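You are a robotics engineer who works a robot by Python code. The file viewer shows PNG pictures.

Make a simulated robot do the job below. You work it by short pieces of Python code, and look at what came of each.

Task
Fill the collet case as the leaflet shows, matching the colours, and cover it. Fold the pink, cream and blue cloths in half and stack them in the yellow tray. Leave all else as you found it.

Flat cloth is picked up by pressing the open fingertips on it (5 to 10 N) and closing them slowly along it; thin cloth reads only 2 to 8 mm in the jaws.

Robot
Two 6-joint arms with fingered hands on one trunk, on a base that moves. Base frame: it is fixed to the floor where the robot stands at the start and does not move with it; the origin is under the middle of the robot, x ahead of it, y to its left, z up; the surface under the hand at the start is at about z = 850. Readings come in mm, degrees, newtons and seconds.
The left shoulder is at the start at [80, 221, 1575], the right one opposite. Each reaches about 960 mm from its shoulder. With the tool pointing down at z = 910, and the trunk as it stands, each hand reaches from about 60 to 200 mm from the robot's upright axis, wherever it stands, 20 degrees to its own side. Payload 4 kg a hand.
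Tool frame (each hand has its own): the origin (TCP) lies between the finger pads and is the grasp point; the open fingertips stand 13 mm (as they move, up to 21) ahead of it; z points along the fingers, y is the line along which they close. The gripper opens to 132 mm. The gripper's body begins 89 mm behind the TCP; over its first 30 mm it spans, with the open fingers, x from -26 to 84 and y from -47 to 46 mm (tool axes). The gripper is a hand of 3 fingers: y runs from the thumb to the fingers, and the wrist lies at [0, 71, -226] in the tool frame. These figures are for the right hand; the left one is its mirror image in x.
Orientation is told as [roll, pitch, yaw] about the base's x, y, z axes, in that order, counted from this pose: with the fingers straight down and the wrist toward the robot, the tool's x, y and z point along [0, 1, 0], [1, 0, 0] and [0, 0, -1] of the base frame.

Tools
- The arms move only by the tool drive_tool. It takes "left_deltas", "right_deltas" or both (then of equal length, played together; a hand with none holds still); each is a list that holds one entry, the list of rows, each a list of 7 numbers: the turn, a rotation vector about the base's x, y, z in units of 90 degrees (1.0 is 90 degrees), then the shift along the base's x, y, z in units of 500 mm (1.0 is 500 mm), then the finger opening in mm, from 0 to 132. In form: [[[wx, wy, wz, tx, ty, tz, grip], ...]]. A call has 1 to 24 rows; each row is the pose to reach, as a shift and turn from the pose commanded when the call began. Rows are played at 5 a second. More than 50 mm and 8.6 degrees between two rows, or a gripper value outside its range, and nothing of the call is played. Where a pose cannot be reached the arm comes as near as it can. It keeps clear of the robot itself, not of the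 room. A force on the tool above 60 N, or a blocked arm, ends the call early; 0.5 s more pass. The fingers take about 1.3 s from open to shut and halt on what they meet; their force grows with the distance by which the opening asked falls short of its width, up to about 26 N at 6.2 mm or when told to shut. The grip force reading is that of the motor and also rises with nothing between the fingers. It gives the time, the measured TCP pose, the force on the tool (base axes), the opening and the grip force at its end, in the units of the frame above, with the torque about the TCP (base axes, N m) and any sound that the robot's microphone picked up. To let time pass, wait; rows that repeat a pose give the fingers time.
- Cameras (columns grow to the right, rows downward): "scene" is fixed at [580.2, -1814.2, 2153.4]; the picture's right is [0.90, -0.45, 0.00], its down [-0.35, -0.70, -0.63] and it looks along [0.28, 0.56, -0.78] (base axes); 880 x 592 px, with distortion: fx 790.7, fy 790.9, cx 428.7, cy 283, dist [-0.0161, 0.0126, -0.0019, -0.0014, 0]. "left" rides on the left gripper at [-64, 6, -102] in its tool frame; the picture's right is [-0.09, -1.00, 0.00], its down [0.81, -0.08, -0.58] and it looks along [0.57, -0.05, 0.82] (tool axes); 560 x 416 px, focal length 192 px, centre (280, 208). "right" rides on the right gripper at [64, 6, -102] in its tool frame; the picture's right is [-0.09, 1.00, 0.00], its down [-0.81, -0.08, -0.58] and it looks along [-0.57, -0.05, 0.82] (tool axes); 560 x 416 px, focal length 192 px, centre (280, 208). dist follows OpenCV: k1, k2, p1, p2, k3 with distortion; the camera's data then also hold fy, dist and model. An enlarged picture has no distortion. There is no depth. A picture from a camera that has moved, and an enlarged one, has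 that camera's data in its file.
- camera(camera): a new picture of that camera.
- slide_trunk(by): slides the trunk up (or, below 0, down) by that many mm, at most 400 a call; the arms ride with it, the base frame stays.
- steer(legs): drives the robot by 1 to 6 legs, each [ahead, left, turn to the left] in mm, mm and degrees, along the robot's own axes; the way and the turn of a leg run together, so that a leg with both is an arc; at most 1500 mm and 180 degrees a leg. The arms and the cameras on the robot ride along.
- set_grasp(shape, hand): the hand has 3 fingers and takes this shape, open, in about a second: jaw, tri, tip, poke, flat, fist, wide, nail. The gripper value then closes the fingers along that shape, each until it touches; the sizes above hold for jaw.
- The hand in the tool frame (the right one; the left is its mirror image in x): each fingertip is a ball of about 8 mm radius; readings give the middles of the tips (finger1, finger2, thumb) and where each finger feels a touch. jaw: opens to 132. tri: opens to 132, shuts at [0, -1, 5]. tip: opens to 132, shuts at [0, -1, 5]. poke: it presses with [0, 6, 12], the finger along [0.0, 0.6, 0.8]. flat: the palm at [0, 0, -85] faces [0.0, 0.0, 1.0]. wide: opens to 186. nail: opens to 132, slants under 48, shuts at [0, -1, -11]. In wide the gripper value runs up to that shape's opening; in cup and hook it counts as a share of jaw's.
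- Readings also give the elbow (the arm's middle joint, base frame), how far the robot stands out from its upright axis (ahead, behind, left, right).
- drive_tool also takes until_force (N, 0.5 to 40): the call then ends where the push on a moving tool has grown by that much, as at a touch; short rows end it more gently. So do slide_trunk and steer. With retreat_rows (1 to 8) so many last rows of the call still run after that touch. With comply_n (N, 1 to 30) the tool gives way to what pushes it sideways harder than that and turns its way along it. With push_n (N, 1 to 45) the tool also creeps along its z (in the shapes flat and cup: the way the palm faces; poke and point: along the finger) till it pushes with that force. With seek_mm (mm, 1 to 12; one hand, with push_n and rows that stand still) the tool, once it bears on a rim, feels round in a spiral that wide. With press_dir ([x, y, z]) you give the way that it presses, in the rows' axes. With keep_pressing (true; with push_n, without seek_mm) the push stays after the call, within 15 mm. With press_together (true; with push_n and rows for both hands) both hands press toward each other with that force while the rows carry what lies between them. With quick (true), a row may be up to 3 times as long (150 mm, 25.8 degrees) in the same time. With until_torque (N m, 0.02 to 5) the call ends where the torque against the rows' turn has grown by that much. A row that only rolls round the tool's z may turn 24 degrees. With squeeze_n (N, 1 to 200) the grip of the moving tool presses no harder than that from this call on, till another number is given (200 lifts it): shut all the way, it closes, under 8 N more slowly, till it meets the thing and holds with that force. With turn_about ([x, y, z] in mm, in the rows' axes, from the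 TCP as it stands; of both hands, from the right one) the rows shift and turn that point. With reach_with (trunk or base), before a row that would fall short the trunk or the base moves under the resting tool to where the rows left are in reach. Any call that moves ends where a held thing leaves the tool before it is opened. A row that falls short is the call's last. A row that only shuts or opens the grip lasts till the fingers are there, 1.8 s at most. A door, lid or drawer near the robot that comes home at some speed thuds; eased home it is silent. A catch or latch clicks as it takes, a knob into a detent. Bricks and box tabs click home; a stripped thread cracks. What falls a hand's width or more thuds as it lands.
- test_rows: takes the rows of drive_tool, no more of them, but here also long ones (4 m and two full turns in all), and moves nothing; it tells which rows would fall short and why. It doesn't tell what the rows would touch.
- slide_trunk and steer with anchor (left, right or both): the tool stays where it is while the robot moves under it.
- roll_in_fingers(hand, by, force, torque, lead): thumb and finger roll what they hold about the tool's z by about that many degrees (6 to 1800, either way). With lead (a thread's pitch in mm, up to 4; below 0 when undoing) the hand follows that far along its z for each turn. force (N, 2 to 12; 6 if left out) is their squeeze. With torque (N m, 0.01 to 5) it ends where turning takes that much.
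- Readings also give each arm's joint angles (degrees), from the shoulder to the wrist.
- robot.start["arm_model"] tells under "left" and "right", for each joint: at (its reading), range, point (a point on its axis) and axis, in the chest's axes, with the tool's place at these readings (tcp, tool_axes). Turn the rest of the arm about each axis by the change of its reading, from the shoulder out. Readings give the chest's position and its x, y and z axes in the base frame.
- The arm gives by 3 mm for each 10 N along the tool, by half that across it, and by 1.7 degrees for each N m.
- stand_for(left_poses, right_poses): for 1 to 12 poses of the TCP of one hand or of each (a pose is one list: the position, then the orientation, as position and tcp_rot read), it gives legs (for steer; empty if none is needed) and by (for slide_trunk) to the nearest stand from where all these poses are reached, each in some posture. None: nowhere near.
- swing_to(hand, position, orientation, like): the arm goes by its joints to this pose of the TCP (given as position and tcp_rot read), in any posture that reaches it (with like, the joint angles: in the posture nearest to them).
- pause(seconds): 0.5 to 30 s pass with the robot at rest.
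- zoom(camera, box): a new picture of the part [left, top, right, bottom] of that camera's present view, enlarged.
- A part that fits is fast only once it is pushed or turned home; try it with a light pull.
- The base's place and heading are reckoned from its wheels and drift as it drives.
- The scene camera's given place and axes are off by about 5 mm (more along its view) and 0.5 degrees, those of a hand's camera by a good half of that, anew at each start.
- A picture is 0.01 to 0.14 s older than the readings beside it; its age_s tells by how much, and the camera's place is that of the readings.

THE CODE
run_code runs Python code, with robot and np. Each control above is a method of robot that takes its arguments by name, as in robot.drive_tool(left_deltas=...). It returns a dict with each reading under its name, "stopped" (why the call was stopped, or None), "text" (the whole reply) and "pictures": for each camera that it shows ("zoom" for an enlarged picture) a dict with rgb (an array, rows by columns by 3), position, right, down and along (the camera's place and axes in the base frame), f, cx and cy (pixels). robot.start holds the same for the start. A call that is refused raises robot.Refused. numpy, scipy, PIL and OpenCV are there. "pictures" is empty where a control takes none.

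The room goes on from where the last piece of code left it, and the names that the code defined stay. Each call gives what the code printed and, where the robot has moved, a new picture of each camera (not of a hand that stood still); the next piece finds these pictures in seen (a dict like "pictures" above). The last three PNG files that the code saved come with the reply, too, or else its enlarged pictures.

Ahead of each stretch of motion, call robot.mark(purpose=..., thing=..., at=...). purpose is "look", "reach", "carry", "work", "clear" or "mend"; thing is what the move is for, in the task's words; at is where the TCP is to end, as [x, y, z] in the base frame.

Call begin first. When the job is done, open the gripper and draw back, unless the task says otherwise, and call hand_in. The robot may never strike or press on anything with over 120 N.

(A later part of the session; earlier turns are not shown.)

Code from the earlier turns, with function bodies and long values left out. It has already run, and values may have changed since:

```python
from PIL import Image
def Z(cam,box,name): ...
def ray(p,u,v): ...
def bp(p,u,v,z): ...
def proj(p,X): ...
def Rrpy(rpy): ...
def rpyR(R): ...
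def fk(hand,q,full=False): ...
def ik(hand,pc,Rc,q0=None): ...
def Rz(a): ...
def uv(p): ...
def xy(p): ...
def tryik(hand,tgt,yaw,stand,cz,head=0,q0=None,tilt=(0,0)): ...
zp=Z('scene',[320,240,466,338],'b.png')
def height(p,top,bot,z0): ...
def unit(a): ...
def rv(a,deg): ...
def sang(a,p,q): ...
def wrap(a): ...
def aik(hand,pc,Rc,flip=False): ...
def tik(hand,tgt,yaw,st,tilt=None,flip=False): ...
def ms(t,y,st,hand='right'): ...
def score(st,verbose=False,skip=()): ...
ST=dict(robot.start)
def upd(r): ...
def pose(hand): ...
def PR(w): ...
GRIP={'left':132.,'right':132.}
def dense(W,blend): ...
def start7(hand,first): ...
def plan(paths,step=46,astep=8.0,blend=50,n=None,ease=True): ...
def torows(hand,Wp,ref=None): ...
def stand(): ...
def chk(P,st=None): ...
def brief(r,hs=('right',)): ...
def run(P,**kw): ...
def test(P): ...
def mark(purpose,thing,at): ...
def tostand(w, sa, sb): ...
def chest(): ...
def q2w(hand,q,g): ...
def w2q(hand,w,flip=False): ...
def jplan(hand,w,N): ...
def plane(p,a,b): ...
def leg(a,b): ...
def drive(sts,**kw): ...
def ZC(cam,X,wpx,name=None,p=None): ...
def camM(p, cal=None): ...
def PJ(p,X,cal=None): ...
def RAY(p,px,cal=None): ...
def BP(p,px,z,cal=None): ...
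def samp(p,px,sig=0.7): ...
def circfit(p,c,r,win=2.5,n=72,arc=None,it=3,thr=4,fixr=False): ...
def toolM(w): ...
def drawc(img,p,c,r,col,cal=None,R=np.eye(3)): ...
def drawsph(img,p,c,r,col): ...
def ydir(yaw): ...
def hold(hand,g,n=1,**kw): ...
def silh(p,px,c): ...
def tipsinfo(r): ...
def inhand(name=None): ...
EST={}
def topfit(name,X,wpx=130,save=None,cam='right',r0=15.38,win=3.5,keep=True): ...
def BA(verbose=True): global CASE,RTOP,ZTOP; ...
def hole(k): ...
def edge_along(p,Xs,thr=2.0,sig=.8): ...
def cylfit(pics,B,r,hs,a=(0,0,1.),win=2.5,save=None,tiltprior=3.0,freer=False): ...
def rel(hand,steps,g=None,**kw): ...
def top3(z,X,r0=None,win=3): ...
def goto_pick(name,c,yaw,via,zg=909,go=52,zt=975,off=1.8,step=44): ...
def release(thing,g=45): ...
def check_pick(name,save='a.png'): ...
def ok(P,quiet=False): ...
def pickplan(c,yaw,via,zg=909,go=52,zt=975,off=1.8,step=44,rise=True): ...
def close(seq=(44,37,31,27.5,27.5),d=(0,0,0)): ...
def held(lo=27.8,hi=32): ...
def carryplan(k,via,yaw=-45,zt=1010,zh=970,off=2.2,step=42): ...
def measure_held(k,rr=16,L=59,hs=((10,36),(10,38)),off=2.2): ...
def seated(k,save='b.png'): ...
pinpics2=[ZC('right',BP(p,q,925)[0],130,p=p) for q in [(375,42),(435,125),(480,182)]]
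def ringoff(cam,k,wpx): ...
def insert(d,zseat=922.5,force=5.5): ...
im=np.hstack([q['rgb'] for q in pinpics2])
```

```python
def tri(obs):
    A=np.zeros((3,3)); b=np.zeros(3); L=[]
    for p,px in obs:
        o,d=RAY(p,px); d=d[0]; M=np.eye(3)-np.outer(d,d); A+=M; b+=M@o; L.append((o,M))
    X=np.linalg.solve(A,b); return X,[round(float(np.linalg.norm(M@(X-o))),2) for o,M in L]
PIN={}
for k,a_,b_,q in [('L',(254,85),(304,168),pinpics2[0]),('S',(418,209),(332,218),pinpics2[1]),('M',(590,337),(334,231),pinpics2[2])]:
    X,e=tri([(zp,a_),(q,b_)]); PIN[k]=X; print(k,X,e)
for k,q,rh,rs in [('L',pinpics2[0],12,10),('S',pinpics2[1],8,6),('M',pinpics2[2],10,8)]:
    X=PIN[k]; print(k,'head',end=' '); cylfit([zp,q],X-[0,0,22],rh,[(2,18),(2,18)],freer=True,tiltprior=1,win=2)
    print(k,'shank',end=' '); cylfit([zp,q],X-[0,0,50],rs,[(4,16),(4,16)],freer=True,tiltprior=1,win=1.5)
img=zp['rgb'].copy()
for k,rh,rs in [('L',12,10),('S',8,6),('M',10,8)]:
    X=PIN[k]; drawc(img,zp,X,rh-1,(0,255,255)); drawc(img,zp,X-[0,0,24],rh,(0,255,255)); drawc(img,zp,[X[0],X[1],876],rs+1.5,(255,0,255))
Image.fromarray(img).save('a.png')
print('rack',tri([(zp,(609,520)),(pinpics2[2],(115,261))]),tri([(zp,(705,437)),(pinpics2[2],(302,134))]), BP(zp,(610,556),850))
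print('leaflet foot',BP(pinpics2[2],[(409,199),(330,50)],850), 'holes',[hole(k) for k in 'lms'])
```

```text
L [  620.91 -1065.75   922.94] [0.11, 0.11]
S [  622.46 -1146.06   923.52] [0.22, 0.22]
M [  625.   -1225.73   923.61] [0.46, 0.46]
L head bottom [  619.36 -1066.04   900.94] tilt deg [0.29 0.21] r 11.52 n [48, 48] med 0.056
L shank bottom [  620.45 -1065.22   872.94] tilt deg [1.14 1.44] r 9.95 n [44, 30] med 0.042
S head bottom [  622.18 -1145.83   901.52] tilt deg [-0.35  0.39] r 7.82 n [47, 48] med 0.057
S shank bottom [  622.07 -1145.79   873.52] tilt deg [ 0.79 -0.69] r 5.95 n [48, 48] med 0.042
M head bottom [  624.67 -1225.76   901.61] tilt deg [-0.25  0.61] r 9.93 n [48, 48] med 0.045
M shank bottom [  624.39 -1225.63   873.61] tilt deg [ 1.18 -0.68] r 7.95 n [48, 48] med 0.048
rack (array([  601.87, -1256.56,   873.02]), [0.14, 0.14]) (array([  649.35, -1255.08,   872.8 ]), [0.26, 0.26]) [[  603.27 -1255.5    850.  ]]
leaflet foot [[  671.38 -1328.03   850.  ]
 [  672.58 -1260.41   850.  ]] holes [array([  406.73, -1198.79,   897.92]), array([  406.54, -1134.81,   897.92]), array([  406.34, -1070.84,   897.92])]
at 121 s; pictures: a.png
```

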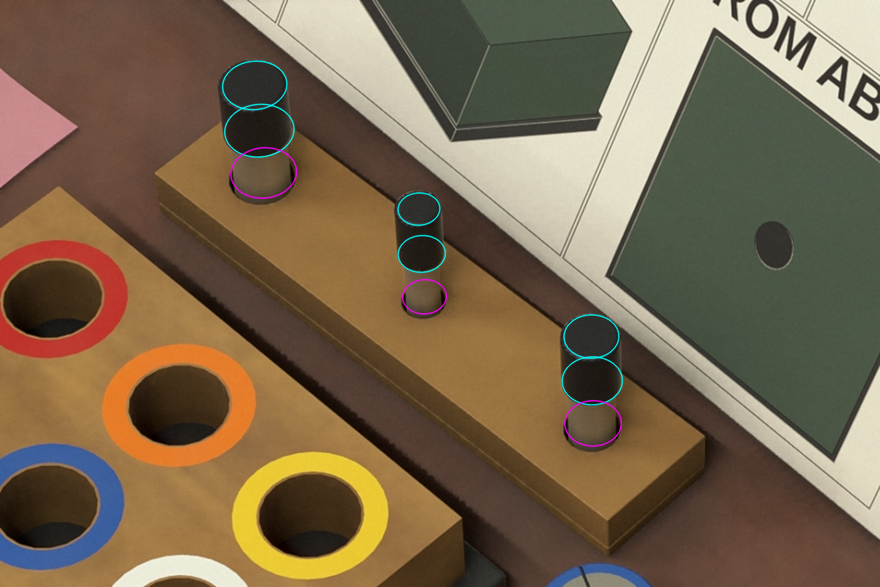

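```python
PINP={'L':dict(c=np.array([620.3,-1065.3,923.3]),rh=12,rs=10,w=19.3,off=2.0,h='l',nm='large pin'),
      'M':dict(c=np.array([624.7,-1225.7,923.3]),rh=10,rs=8,w=14.6,off=2.3,h='m',nm='medium pin'),
      'S':dict(c=np.array([622.2,-1145.9,923.3]),rh=8,rs=6,w=9.8,off=2.7,h='s',nm='small pin')}
def reach_pin(k,yaw=-62):
    q=PINP[k]; P=pickplan(q['c'],yaw,[],zg=916.5,go=q['w']+20,zt=970,off=q['off'],step=38)
    if not ok(P): return None
    mark('reach',q['nm'],P['right'][-1]); r=run(P)
    z=ZC('right',q['c'],130,'a.png'); f=circfit(z,q['c']-[0,0,.8],q['rh']-.2,win=2,arc=(yaw+90+110,yaw+90+250)); o,R=toolM(pose('right'))
    if f: 
        print(f['c'],f['r'],f['rms'],f['n'],'in tool',R.T@(f['c']-o))
    img=z['rgb'].copy(); drawc(img,z,q['c']-[0,0,1],q['rh'],(0,255,255)); drawc(img,z,q['c']-[0,0,24],q['rh'],(0,255,255)); Image.fromarray(img).save('a.png')
    print('planned centre in tool',R.T@(q['c']-o))
reach_pin('L')
```

```text
right 11 rows; min joint margin 42.4, min reach margin 34.3 end q [-30.8   28.04   0.    47.66  40.26 -60.45 103.74]
t=123.6 stopped=None | right [  620.  -1063.6   916.5     0.      0.1   -62. ] F=[ 0.53 -0.29 -0.2 ] M=[ 0.08  0.07 -0.01] w=39.2 gf=0.1
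[  619.   -1066.26   922.5 ] 12.177104522115178 0.03580652796986493 72 in tool [-2.13  1.86 -6.  ]
planned centre in tool [-0.54  1.63 -6.8 ]
at 124 s; pictures: scene, right, a.png
```

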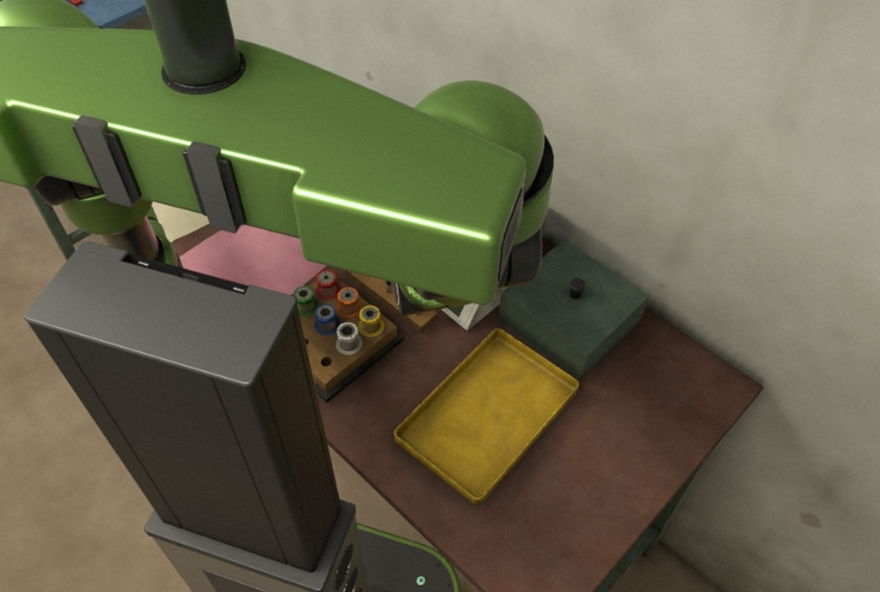

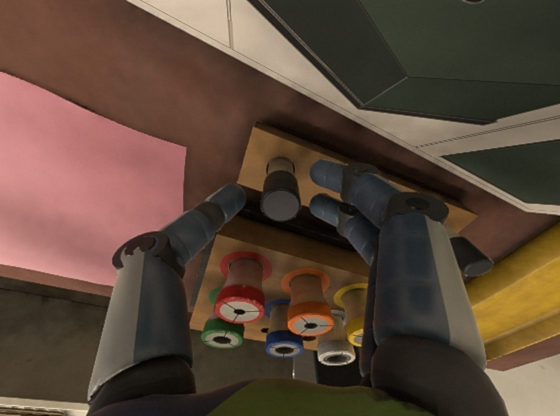

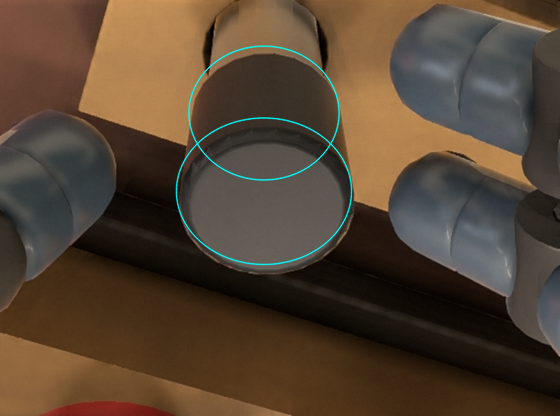

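```python
r=close((32,26,21,16.6,16.6),d=(-1.2,-0.6,0))
```

```text
t=125.7 stopped=None | right [  618.48 -1064.34   916.5      0.       0.     -62.  ] F=[ 0.79 -0.48 -0.4 ] M=[-0.01  0.08 -0.01] w=21.4 gf=21.8
['right_fingertips: [[12.2, 15.2, 3.5], [-12.6, 16.2, 3.9], [0.2, -14.1, 0.6]]', 'right_touch: [[7.1, 11.8, 3.5], [-7.5, 11.9, 3.9], [-0.6, -8.8, 2.0]]']
at 126 s; pictures: scene, right
```

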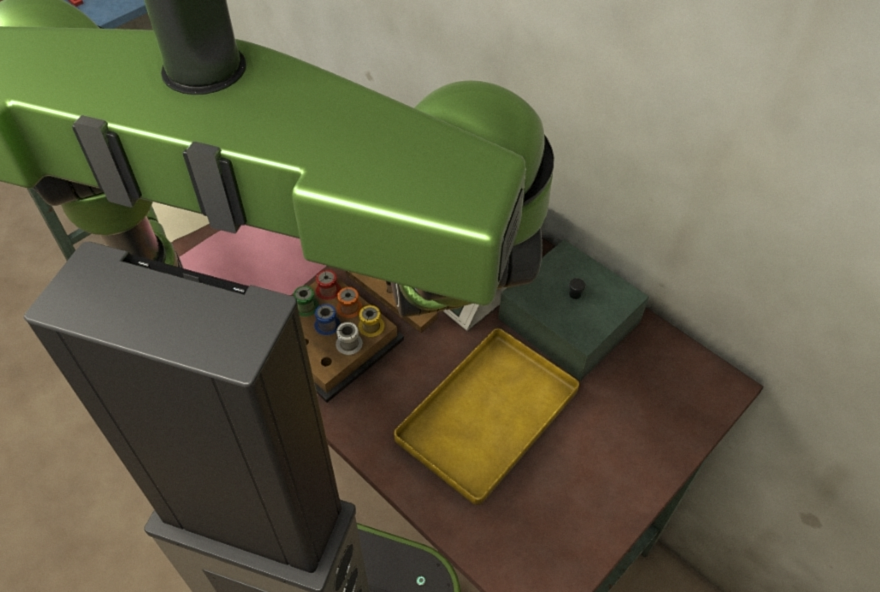

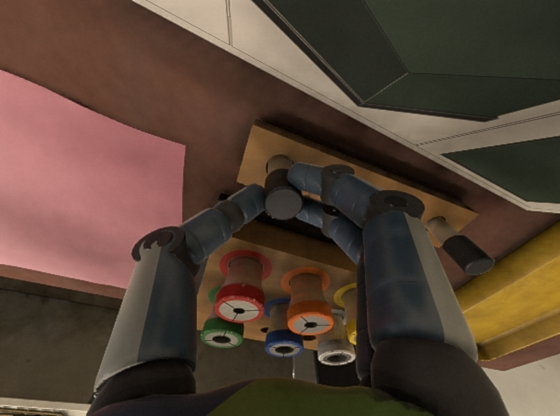

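```python
def carry_pin(k,G,yaw=-55,zt=1015,zh=972):
    q=PINP[k]; w=pose('right'); g=hole(q['h'])-2.7*ydir(yaw); GRIP['right']=G
    W=[[w[0],w[1],zt,0,0,w[5],G],[g[0],g[1],zt,0,0,yaw,G],[g[0],g[1],zh,0,0,yaw,G]]
    P=plan({'right':W},step=36,blend=[22,15]); A=P['right']; A=A[A[:,2]>w[2]+28]
    P['right']=np.vstack([[[w[0],w[1],w[2]+dz,w[3],w[4],w[5],G] for dz in (3,12,24)],A]); chk(P)
    if not ok(P): return None
    mark('carry',q['nm'],hole(q['h'])+[0,0,28]); r=run(P); tipsinfo(r)
    return measure_held(q['h'],rr=q['rs'],L=62,hs=((8,28),(8,40)),off=2.7)
B,a=carry_pin('L',19.6)
```

```text
right 14 rows; min joint margin 35.7, min reach margin 37.1 end q [-49.36  -8.04   0.   104.12  31.22 -70.31 127.14]
t=127.5 stopped=stopped in row 7 (right hand): the held thing left the tool; the commanded pose is now the measured one | right [  616.61 -1065.18   993.9      0.2      0.2    -62.1 ] F=[ 0.31 -0.32 -0.2 ] M=[ 0.04  0.03 -0.02] w=20.0 gf=0.0
['right_fingertips: [[12.0, 17.4, 5.4], [-10.9, 17.4, 4.8], [-0.1, -17.1, 4.5]]']
bottom [  617.85 -1069.22   931.9 ] tilt deg [-5.07  7.64] r 10 n [27, 39] med 0.343
hole [  406.73 -1198.79   897.92] d [-211.12 -129.56  -33.98]
at 127 s; pictures: scene, right, a.png
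```

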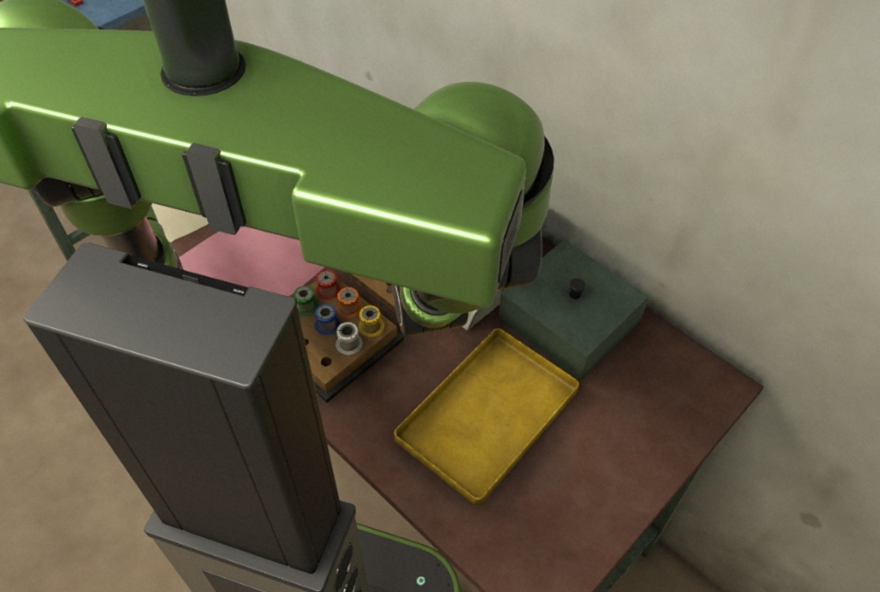

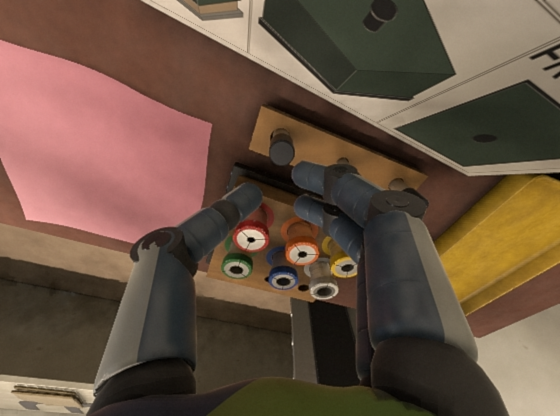

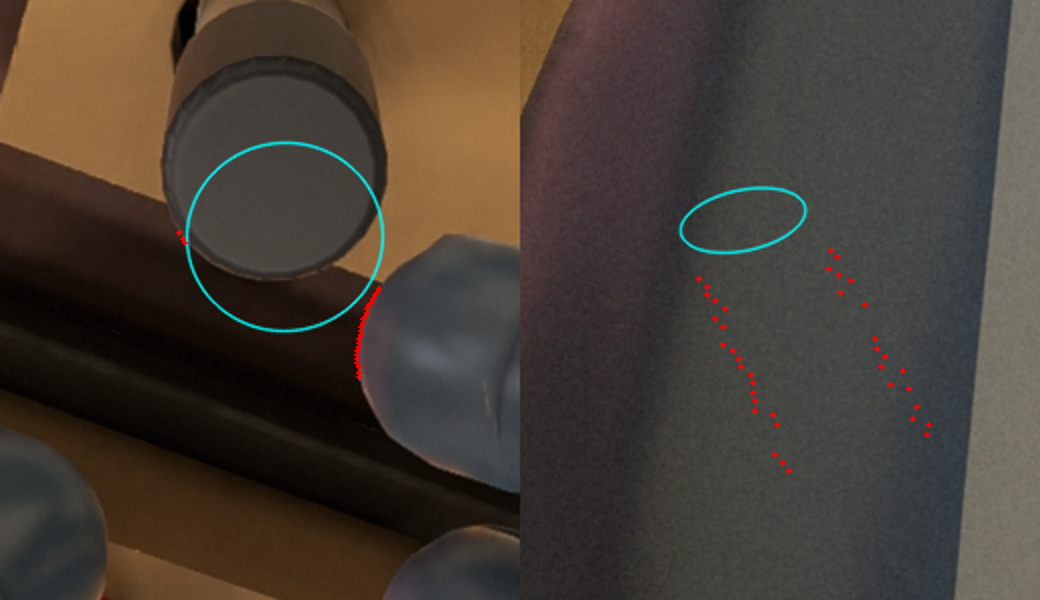

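```python
def pintop(k,yaw,save='a.png'):
    q=PINP[k]; z=ZC('right',q['c'],110,save); f=circfit(z,q['c']-[0,0,1.],q['rh'],win=2.5,arc=(yaw+90+80,yaw+90+280),fixr=True)
    o,R=toolM(pose('right')); print(k,f['c'],round(f['rms'],3),f['n'],'in tool',R.T@(f['c']-o))
    img=z['rgb'].copy(); drawc(img,z,f['c'],q['rh'],(0,255,255)); Image.fromarray(img).save(save); return f['c']
c=pintop('L',-62); PINP['L']['c'][:2]=c[:2]
g=c-2.5*ydir(-62); GRIP['right']=20.
P={'right':np.array([[g[0],g[1],z,0,0,-62,o] for z,o in [(980,32),(958,39),(938,39),(924,39),(917,39),(915,39)]])}
mark('mend','large pin',P['right'][-1]); r=run(P); c=pintop('L',-62)
```

```text
L [  620.76 -1066.81   922.3 ] 0.088 64 in tool [ 2.66  3.64 71.6 ]
t=129.1 stopped=None | right [  619.14 -1064.89   914.4      0.       0.     -62.  ] F=[0.82 0.24 0.  ] M=[-0.01  0.12  0.01] w=39.3 gf=0.0
L [  619.82 -1067.4    922.3 ] 0.089 70 in tool [-0.58  2.54 -7.9 ]
at 129 s; pictures: scene, right, a.png
```

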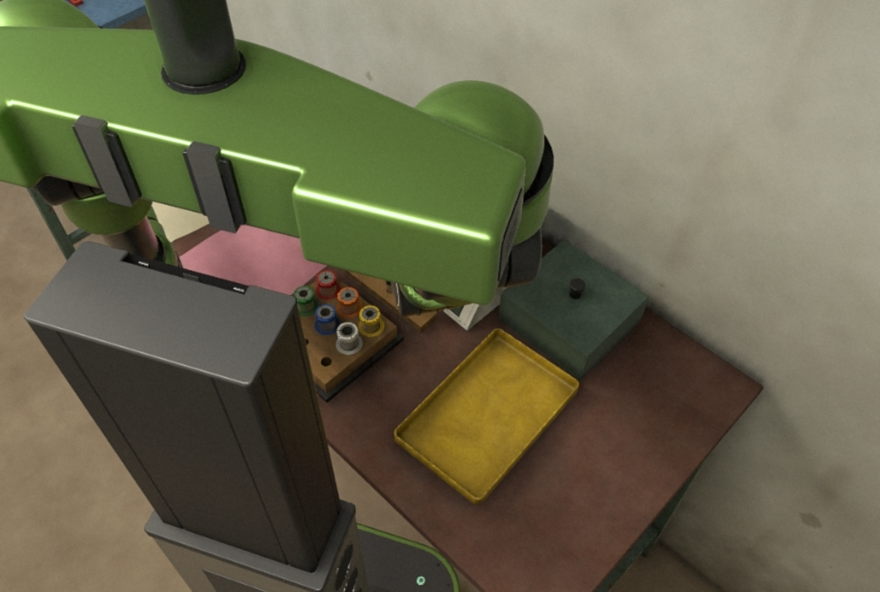

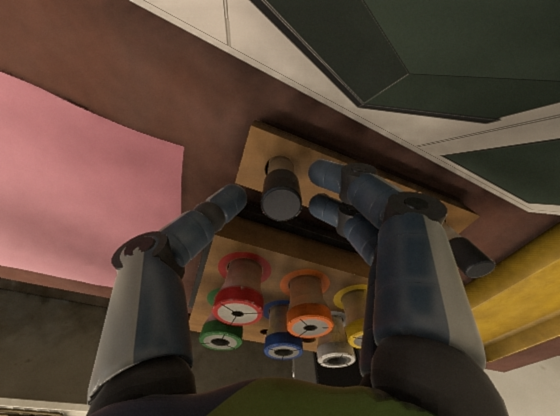

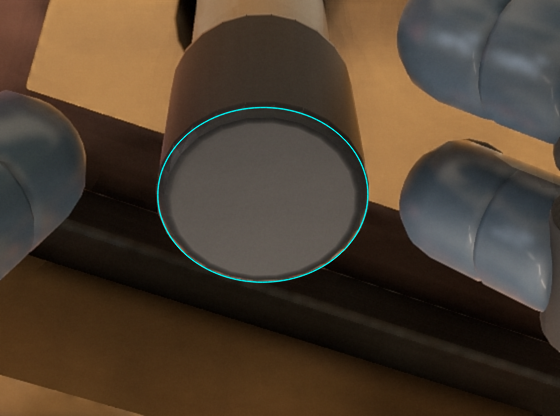

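```python
def close(seq,d=(0,0,0),**kw):
    r=rel('right',[(*d,g) for g in seq],**kw); tipsinfo(r); return r
r=close((32,26,21,17.3,17.3),d=(-0.3,-0.1,0),squeeze_n=12)
```

```text
t=131.9 stopped=None | right [  619.04 -1065.17   914.3      0.1      0.     -62.  ] F=[ 0.22 -0.29 -0.3 ] M=[ 0.    0.03 -0.02] w=18.5 gf=5.8
['right_fingertips: [[11.5, 16.2, 5.3], [-11.7, 15.2, 4.9], [0.1, -15.9, 2.8]]', 'right_touch: [[7.8, 11.0, 4.8], [-7.5, 11.4, 5.3], [0.2, -8.5, 2.7]]']
at 132 s; pictures: scene, right
```

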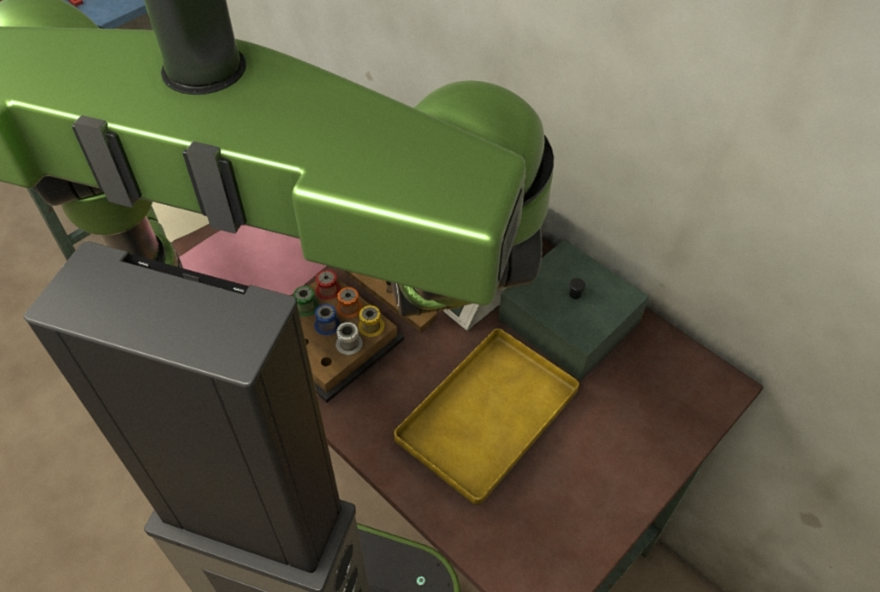

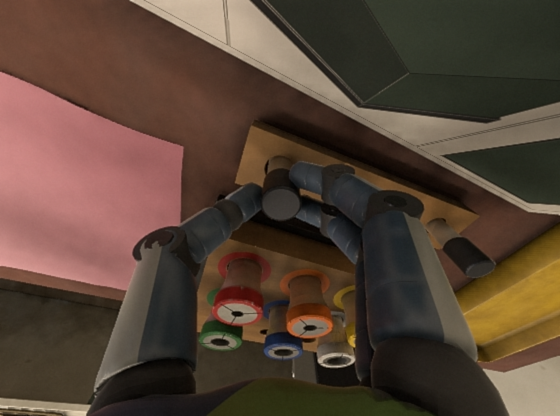

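```python
r=hold('right',14.0); tipsinfo(r)
if ST['right_grasp_force']>9 and ST['right_width']>16.5:
    B,a=carry_pin('L',14.0,zt=1013,zh=970)
```

```text
t=132.5 stopped=None | right [  619.04 -1065.17   914.       0.       0.     -62.  ] F=[ 0.35 -0.22 -0.3 ] M=[ 0.    0.04 -0.02] w=19.5 gf=11.8
['right_fingertips: [[11.5, 16.2, 5.3], [-11.7, 15.9, 3.4], [0.1, -15.9, 2.8]]', 'right_touch: [[8.7, 11.4, 5.6], [-6.9, 10.8, 3.9], [-0.1, -9.0, 3.5]]']
right 14 rows; min joint margin 35.9, min reach margin 35.8 end q [-49.37  -8.04   0.   103.79  31.28 -70.02 126.95]
t=135.9 stopped=None | right [  405.1 -1196.9   970.6     0.2    -0.1   -55.3] F=[ 0.16 -0.16 -2.3 ] M=[0.06 0.04 0.  ] w=19.5 gf=12.1
['right_fingertips: [[11.5, 16.2, 5.3], [-11.7, 15.9, 3.4], [0.1, -15.9, 2.8]]', 'right_touch: [[7.5, 11.5, 5.3], [-6.9, 11.1, 3.3], [0.4, -9.0, 3.3]]']
bottom [  406.88 -1197.46   908.6 ] tilt deg [ 0.66 -1.19] r 10 n [44, 47] med 0.068
hole [  406.73 -1198.79   897.92] d [ -0.15  -1.33 -10.68]
at 136 s; pictures: scene, right, a.png
```

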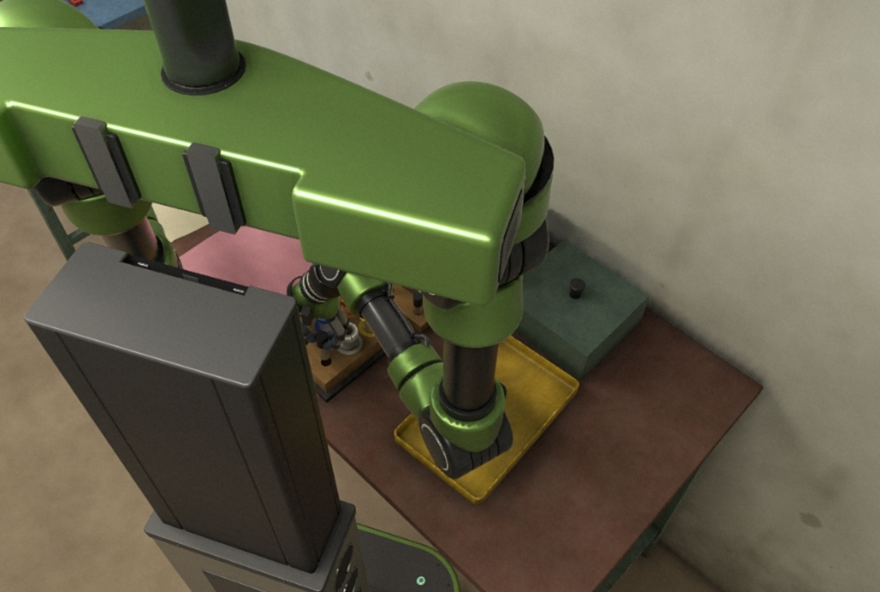

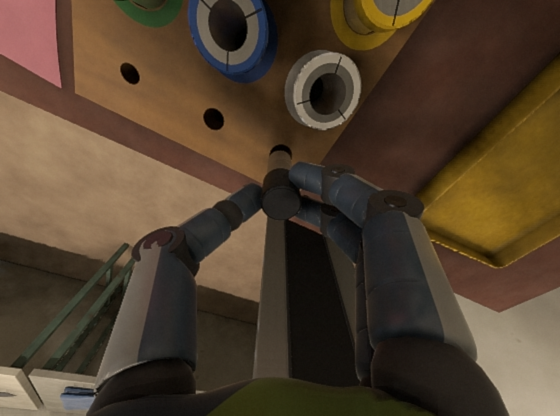

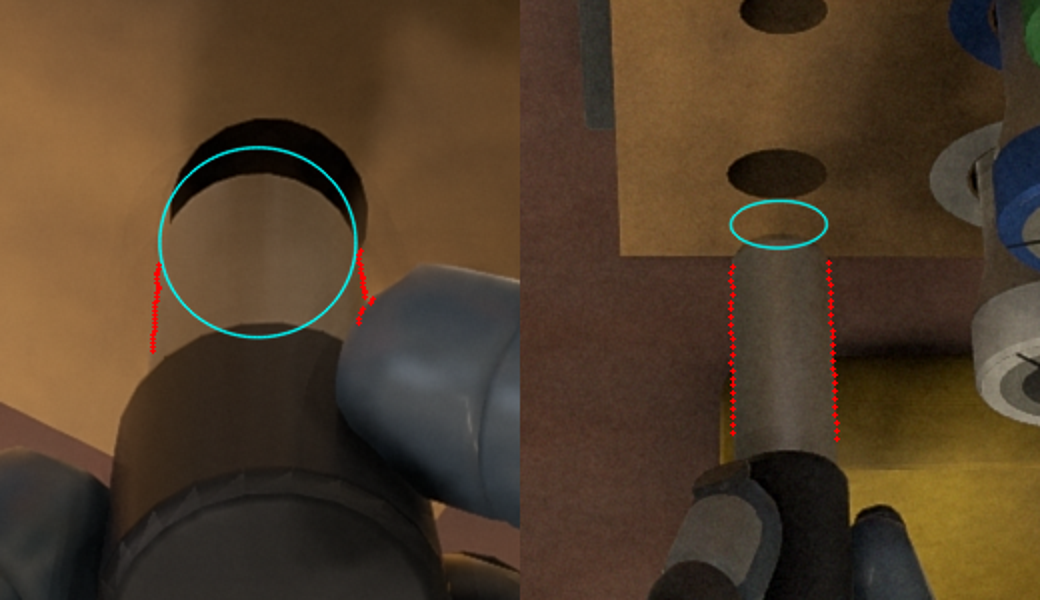

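```python
def holeoff(k,rr):
    for cam,wp in (('left',94),('right',110)):
        z=ZC(cam,hole(k),wp); f=circfit(z,hole(k),rr,win=1.5,fixr=True,arc=None if cam=='left' else (-30,100),thr=2)
        print(cam,k,None if f is None else (f['c']-hole(k),f['n'],round(f['rms'],2)))
holeoff('l',10.7)
r=insert((-0.1,-1.1),zseat=919.5,force=4.5)
```

```text
left l (array([0.11, 0.49, 0.  ]), 69, 0.16)
right l (array([-0.18, -0.2 ,  0.  ]), 72, 0.05)
t=138.9 stopped=stopped in row 10 (right hand): the force on the tool changed by as much as was asked; the commanded pose now lies on the row's line, as far along as the tool got | right [  405.35 -1197.09   922.       0.2     -0.1    -55.3 ] F=[-0.35 -0.41  0.2 ] M=[0.05 0.02 0.  ] w=19.6 gf=12.3
['right_fingertips: [[11.5, 16.2, 5.3], [-11.7, 14.7, 3.6], [0.1, -15.9, 2.8]]', 'right_touch: [[8.0, 10.9, 3.5], [-6.2, 11.3, 4.1], [0.0, -9.2, 3.3]]']
at 139 s; pictures: scene, right, 251_zoom.png, 253_zoom.png
```

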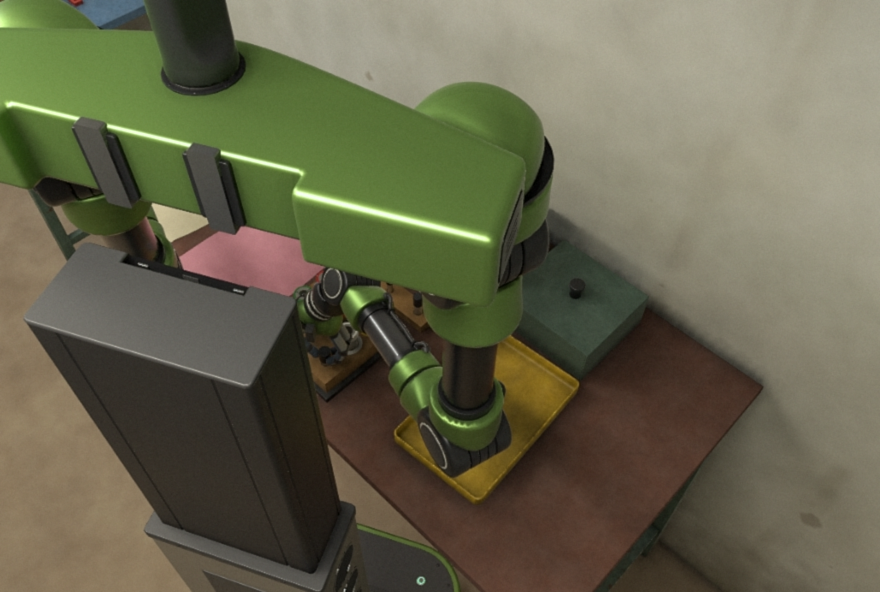

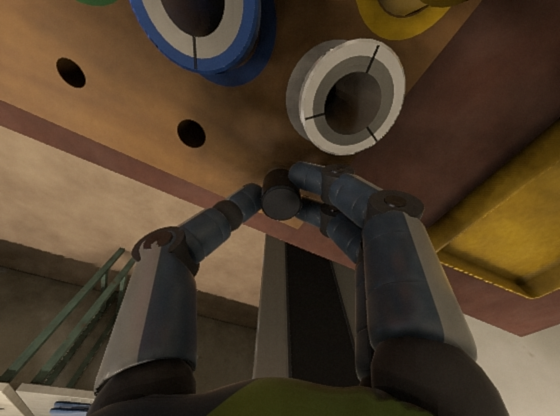

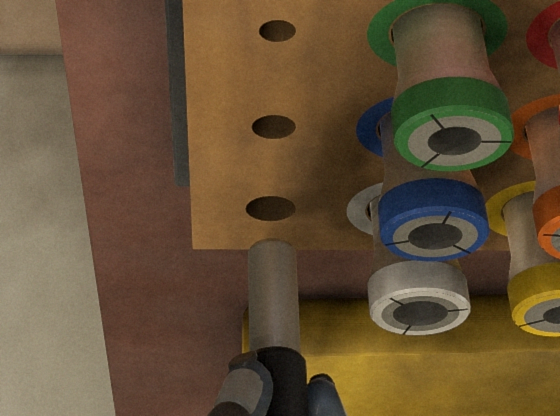

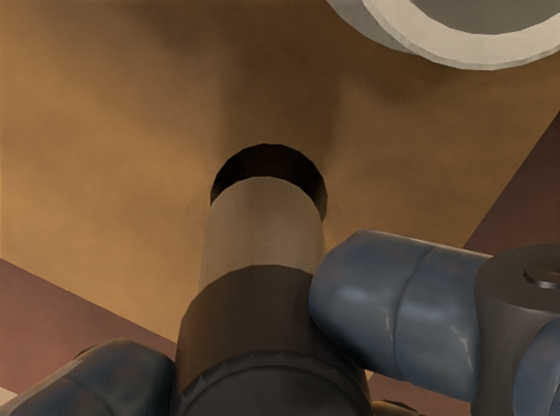

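```python
release('large pin',33)
def reach_pin(k,yaw=-62):
    q=PINP[k]; P=pickplan(q['c'],yaw,[],zg=914.5,go=q['w']+19,zt=968,off=q['off']+.4,step=38)
    if not ok(P): return None
    mark('reach',q['nm'],P['right'][-1]); r=run(P); return pintop(k,yaw)
c=reach_pin('M'); zl=ZC('left',hole('l')+[0,0,15],94,'b.png')
```

```text
t=140.2 stopped=None | right [  405.16 -1197.34   922.1      0.2     -0.1    -55.3 ] F=[-0.16 -0.47 -0.2 ] M=[ 0.06 -0.01 -0.01] w=33.2 gf=0.1
right 12 rows; min joint margin 32.8, min reach margin 122.7 end q [-18.17   5.17   0.    80.06  39.55 -75.74 100.  ]
t=143.1 stopped=None | right [  623.1  -1223.84   914.5     -0.2      0.3    -61.5 ] F=[ 0.28 -0.41  0.1 ] M=[0.04 0.05 0.  ] w=33.0 gf=0.1
M [  623.51 -1225.64   922.3 ] 0.108 67 in tool [-0.53  1.74 -7.81]
at 143 s; pictures: scene, right, a.png, b.png
```

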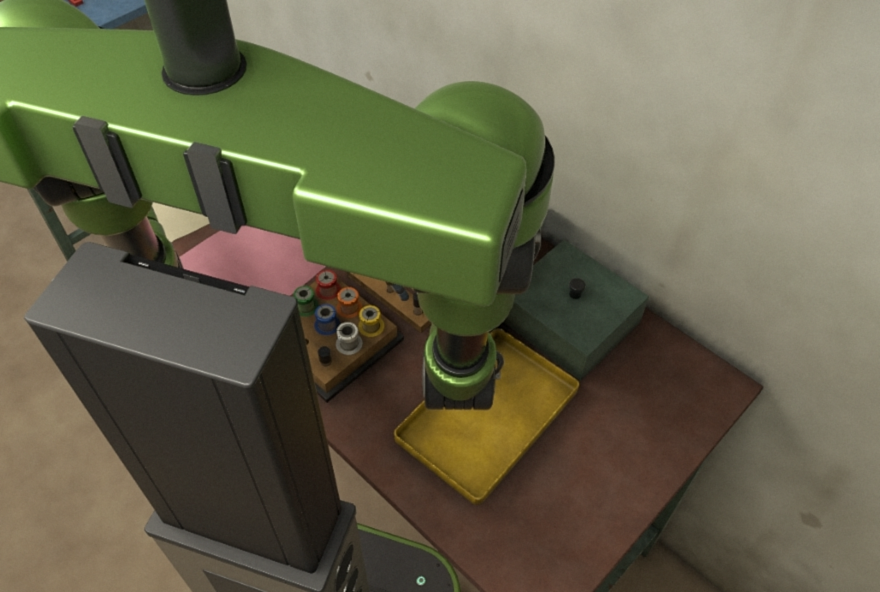

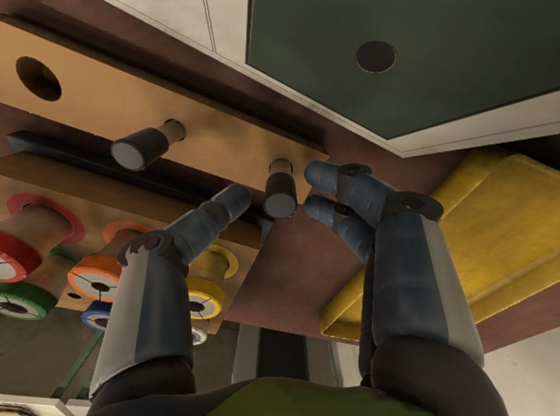

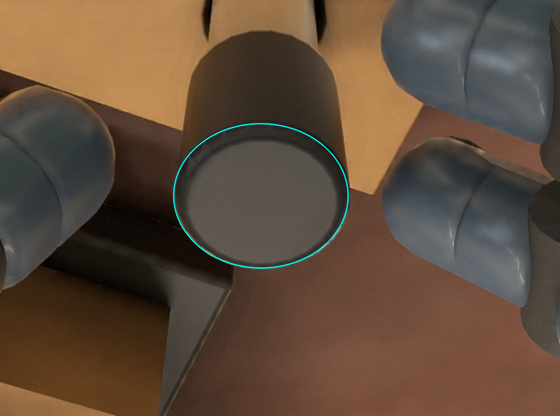

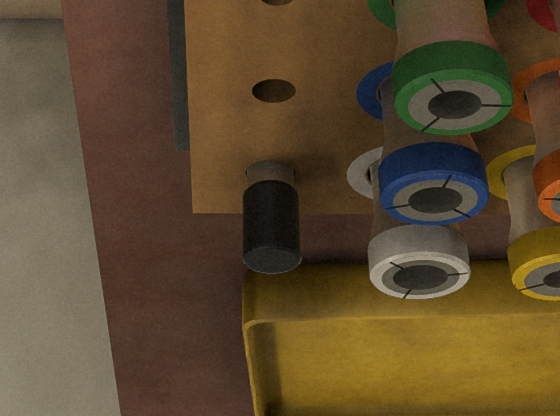

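```python
def corr(c,off):
    w=pose('right'); d=np.array(c)-off*ydir(w[5])-w[:3]; return (d[0],d[1],0)
r=close((27,21,16,12.5,9.4,9.4),d=corr(c,2.8))
if ST['right_grasp_force']>9 and ST['right_width']>11.5:
    B,a=carry_pin('M',9.4,zt=1008,zh=966); holeoff('m',8.7)
```

```text
t=145.7 stopped=None | right [  622.07 -1222.85   913.5     -0.2      0.3    -61.5 ] F=[-0.13 -0.69 -0.2 ] M=[ 0.1  -0.04 -0.03] w=15.8 gf=11.8
['right_fingertips: [[11.8, 14.6, 4.4], [-12.2, 14.8, 5.3], [0.0, -12.7, 3.2]]', 'right_touch: [[6.6, 9.8, 4.6], [-6.3, 10.8, 4.5], [0.6, -6.9, 3.0]]']
right 14 rows; min joint margin 28.1, min reach margin 123.6 end q [-51.67   1.48   0.    93.14  30.54 -67.88 128.44]
t=149.1 stopped=None | right [  405.1 -1132.7   966.5     0.     -0.4   -55.2] F=[ 0.09 -0.03 -1.  ] M=[-0.01  0.01 -0.01] w=14.3 gf=12.0
['right_fingertips: [[11.8, 14.6, 4.4], [-12.2, 14.8, 5.3], [0.0, -12.7, 3.2]]', 'right_touch: [[6.7, 9.8, 4.0], [-7.2, 9.4, 5.5], [0.1, -7.1, 3.3]]']
bottom [  407.44 -1133.77   904.5 ] tilt deg [ 0.33 -2.67] r 8 n [41, 48] med 0.096
hole [  406.54 -1134.81   897.92] d [-0.9  -1.05 -6.58]
left m (array([-0.04,  0.4 ,  0.  ]), 71, 0.13)
right m (array([-0.05,  0.09,  0.  ]), 72, 0.04)
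at 149 s; pictures: scene, right, a.png
```

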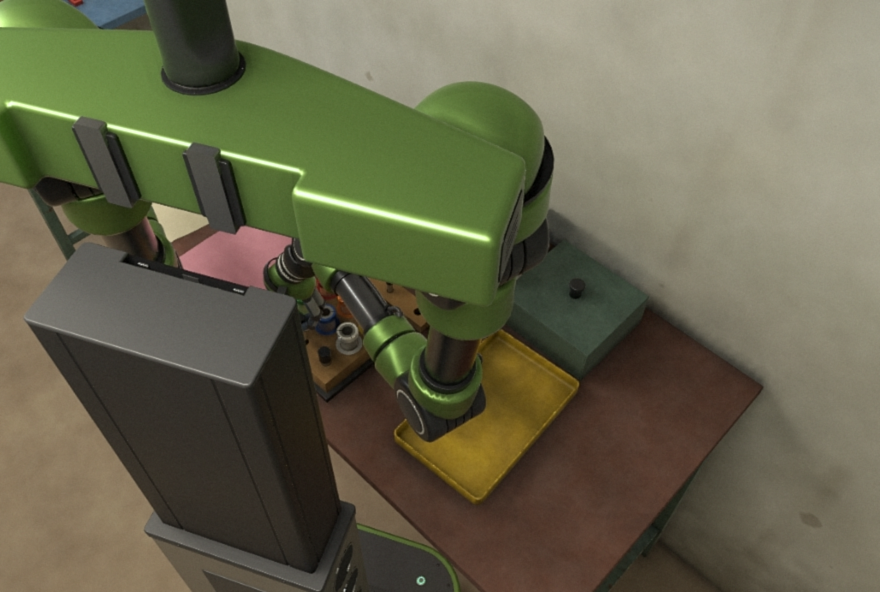

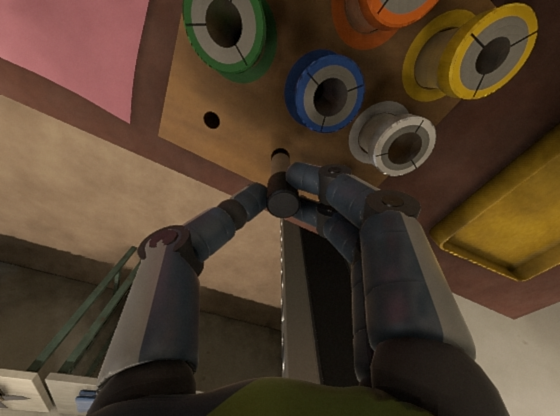

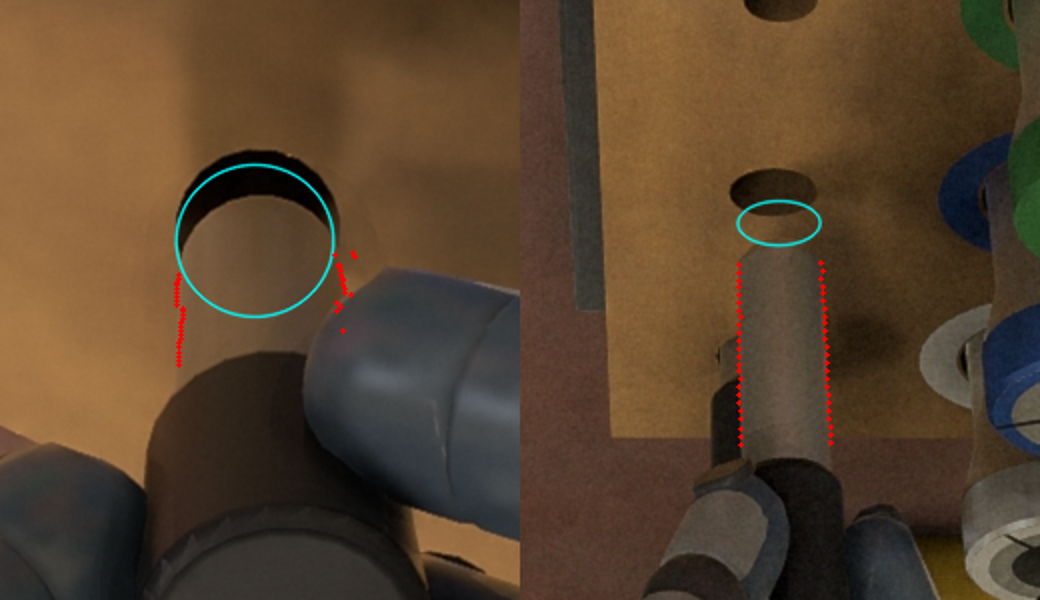

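```python
r=insert((-0.9,-0.5),zseat=921,force=4.5)
if pose('right')[2]<924.5:
    release('medium pin',28); c=reach_pin('S'); zl=ZC('left',hole('m')+[0,0,15],94,'b.png')
```

```text
t=152.0 stopped=stopped in row 9 (right hand): the force on the tool changed by as much as was asked; the commanded pose now lies on the row's line, as far along as the tool got | right [  404.69 -1132.35   921.6      0.      -0.3    -55.3 ] F=[-0.79 -0.15  0.1 ] M=[ 0.03 -0.05  0.  ] w=14.4 gf=12.2
['right_fingertips: [[11.8, 14.6, 4.4], [-12.3, 13.5, 4.8], [0.0, -12.7, 3.2]]', 'right_touch: [[7.1, 10.4, 4.4], [-7.2, 8.7, 5.6], [-0.3, -7.2, 3.0]]']
t=153.4 stopped=None | right [  404.33 -1133.39   921.       0.      -0.3    -55.2 ] F=[-0.07 -0.19 -0.7 ] M=[ 0.05 -0.01  0.01] w=27.6 gf=0.0
right 12 rows; min joint margin 38.9, min reach margin 81.4 end q [-25.39  15.01   0.    67.18  39.18 -68.84 103.82]
t=156.2 stopped=None | right [  620.77 -1142.76   915.2      0.       0.2    -61.8 ] F=[-0.09  0.03 -0.4 ] M=[ 0.03 -0.02 -0.02] w=27.6 gf=0.0
S [  621.02 -1146.19   922.3 ] 0.047 66 in tool [-1.4   3.12 -7.11]
at 156 s; pictures: scene, right, a.png, b.png
```

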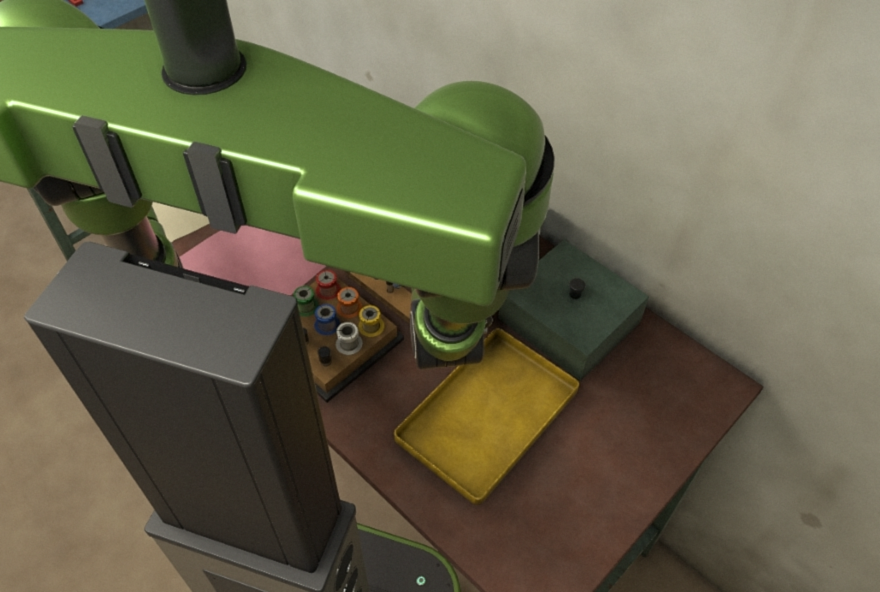

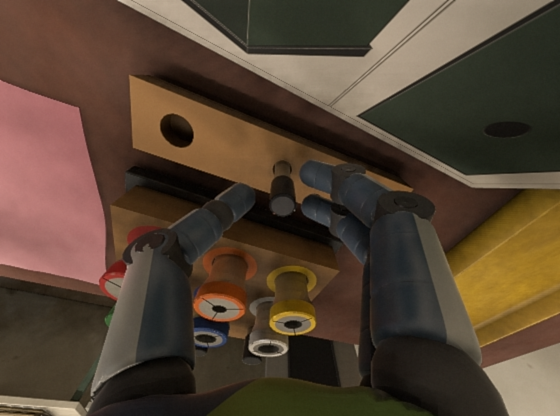

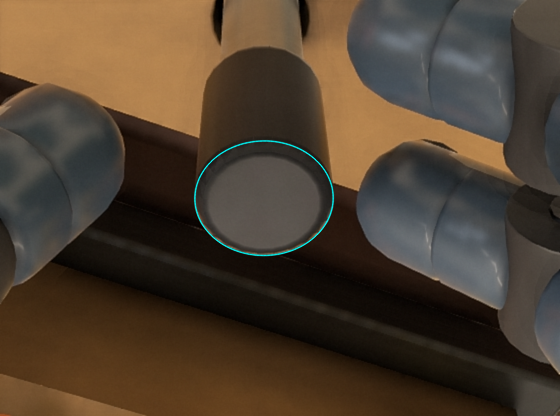

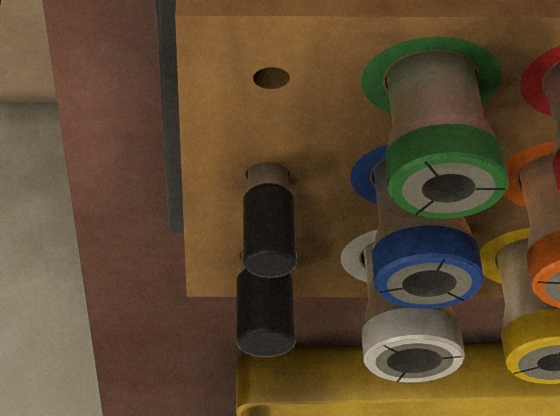

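```python
d=np.array(corr(c,3.1))*0.7
r=close((22,16,11.5,8.2,5,5),d=(d[0],d[1],-0.5))
if ST['right_grasp_force']>9 and ST['right_width']>7:
    B,a=carry_pin('S',5.0,zt=1008,zh=967); holeoff('s',6.7)
```

```text
t=158.3 stopped=None | right [  620.29 -1143.55   914.1      0.       0.2    -61.8 ] F=[ 0.28 -0.1  -0.1 ] M=[-0.01  0.03 -0.01] w=11.3 gf=11.6
['right_fingertips: [[12.3, 11.4, 4.0], [-11.9, 11.3, 4.1], [0.2, -10.5, 1.5]]', 'right_touch: [[7.5, 7.3, 4.1], [-7.3, 8.2, 3.0], [-0.5, -4.3, 1.6]]']
right 13 rows; min joint margin 33.9, min reach margin 83.5 end q [-53.33  11.36   0.    81.14  30.28 -65.2  128.83]
t=161.5 stopped=None | right [  403.93 -1068.84   967.5      0.1      0.1    -55.1 ] F=[ 0.19 -0.38 -1.4 ] M=[0.1  0.04 0.02] w=11.3 gf=11.8
['right_fingertips: [[12.3, 11.4, 4.0], [-11.9, 11.3, 4.1], [0.2, -10.5, 1.5]]', 'right_touch: [[6.9, 7.2, 3.9], [-6.4, 9.4, 4.3], [-1.6, -3.8, 2.5]]']
bottom [  405.13 -1067.88   905.5 ] tilt deg [ 1.43 -4.31] r 6 n [39, 47] med 0.064
hole [  406.34 -1070.84   897.92] d [ 1.21 -2.96 -7.58]
left s (array([0.04, 0.32, 0.  ]), 72, 0.09)
right s (array([-0.02, -0.05,  0.  ]), 72, 0.03)
at 161 s; pictures: scene, right, a.png
```

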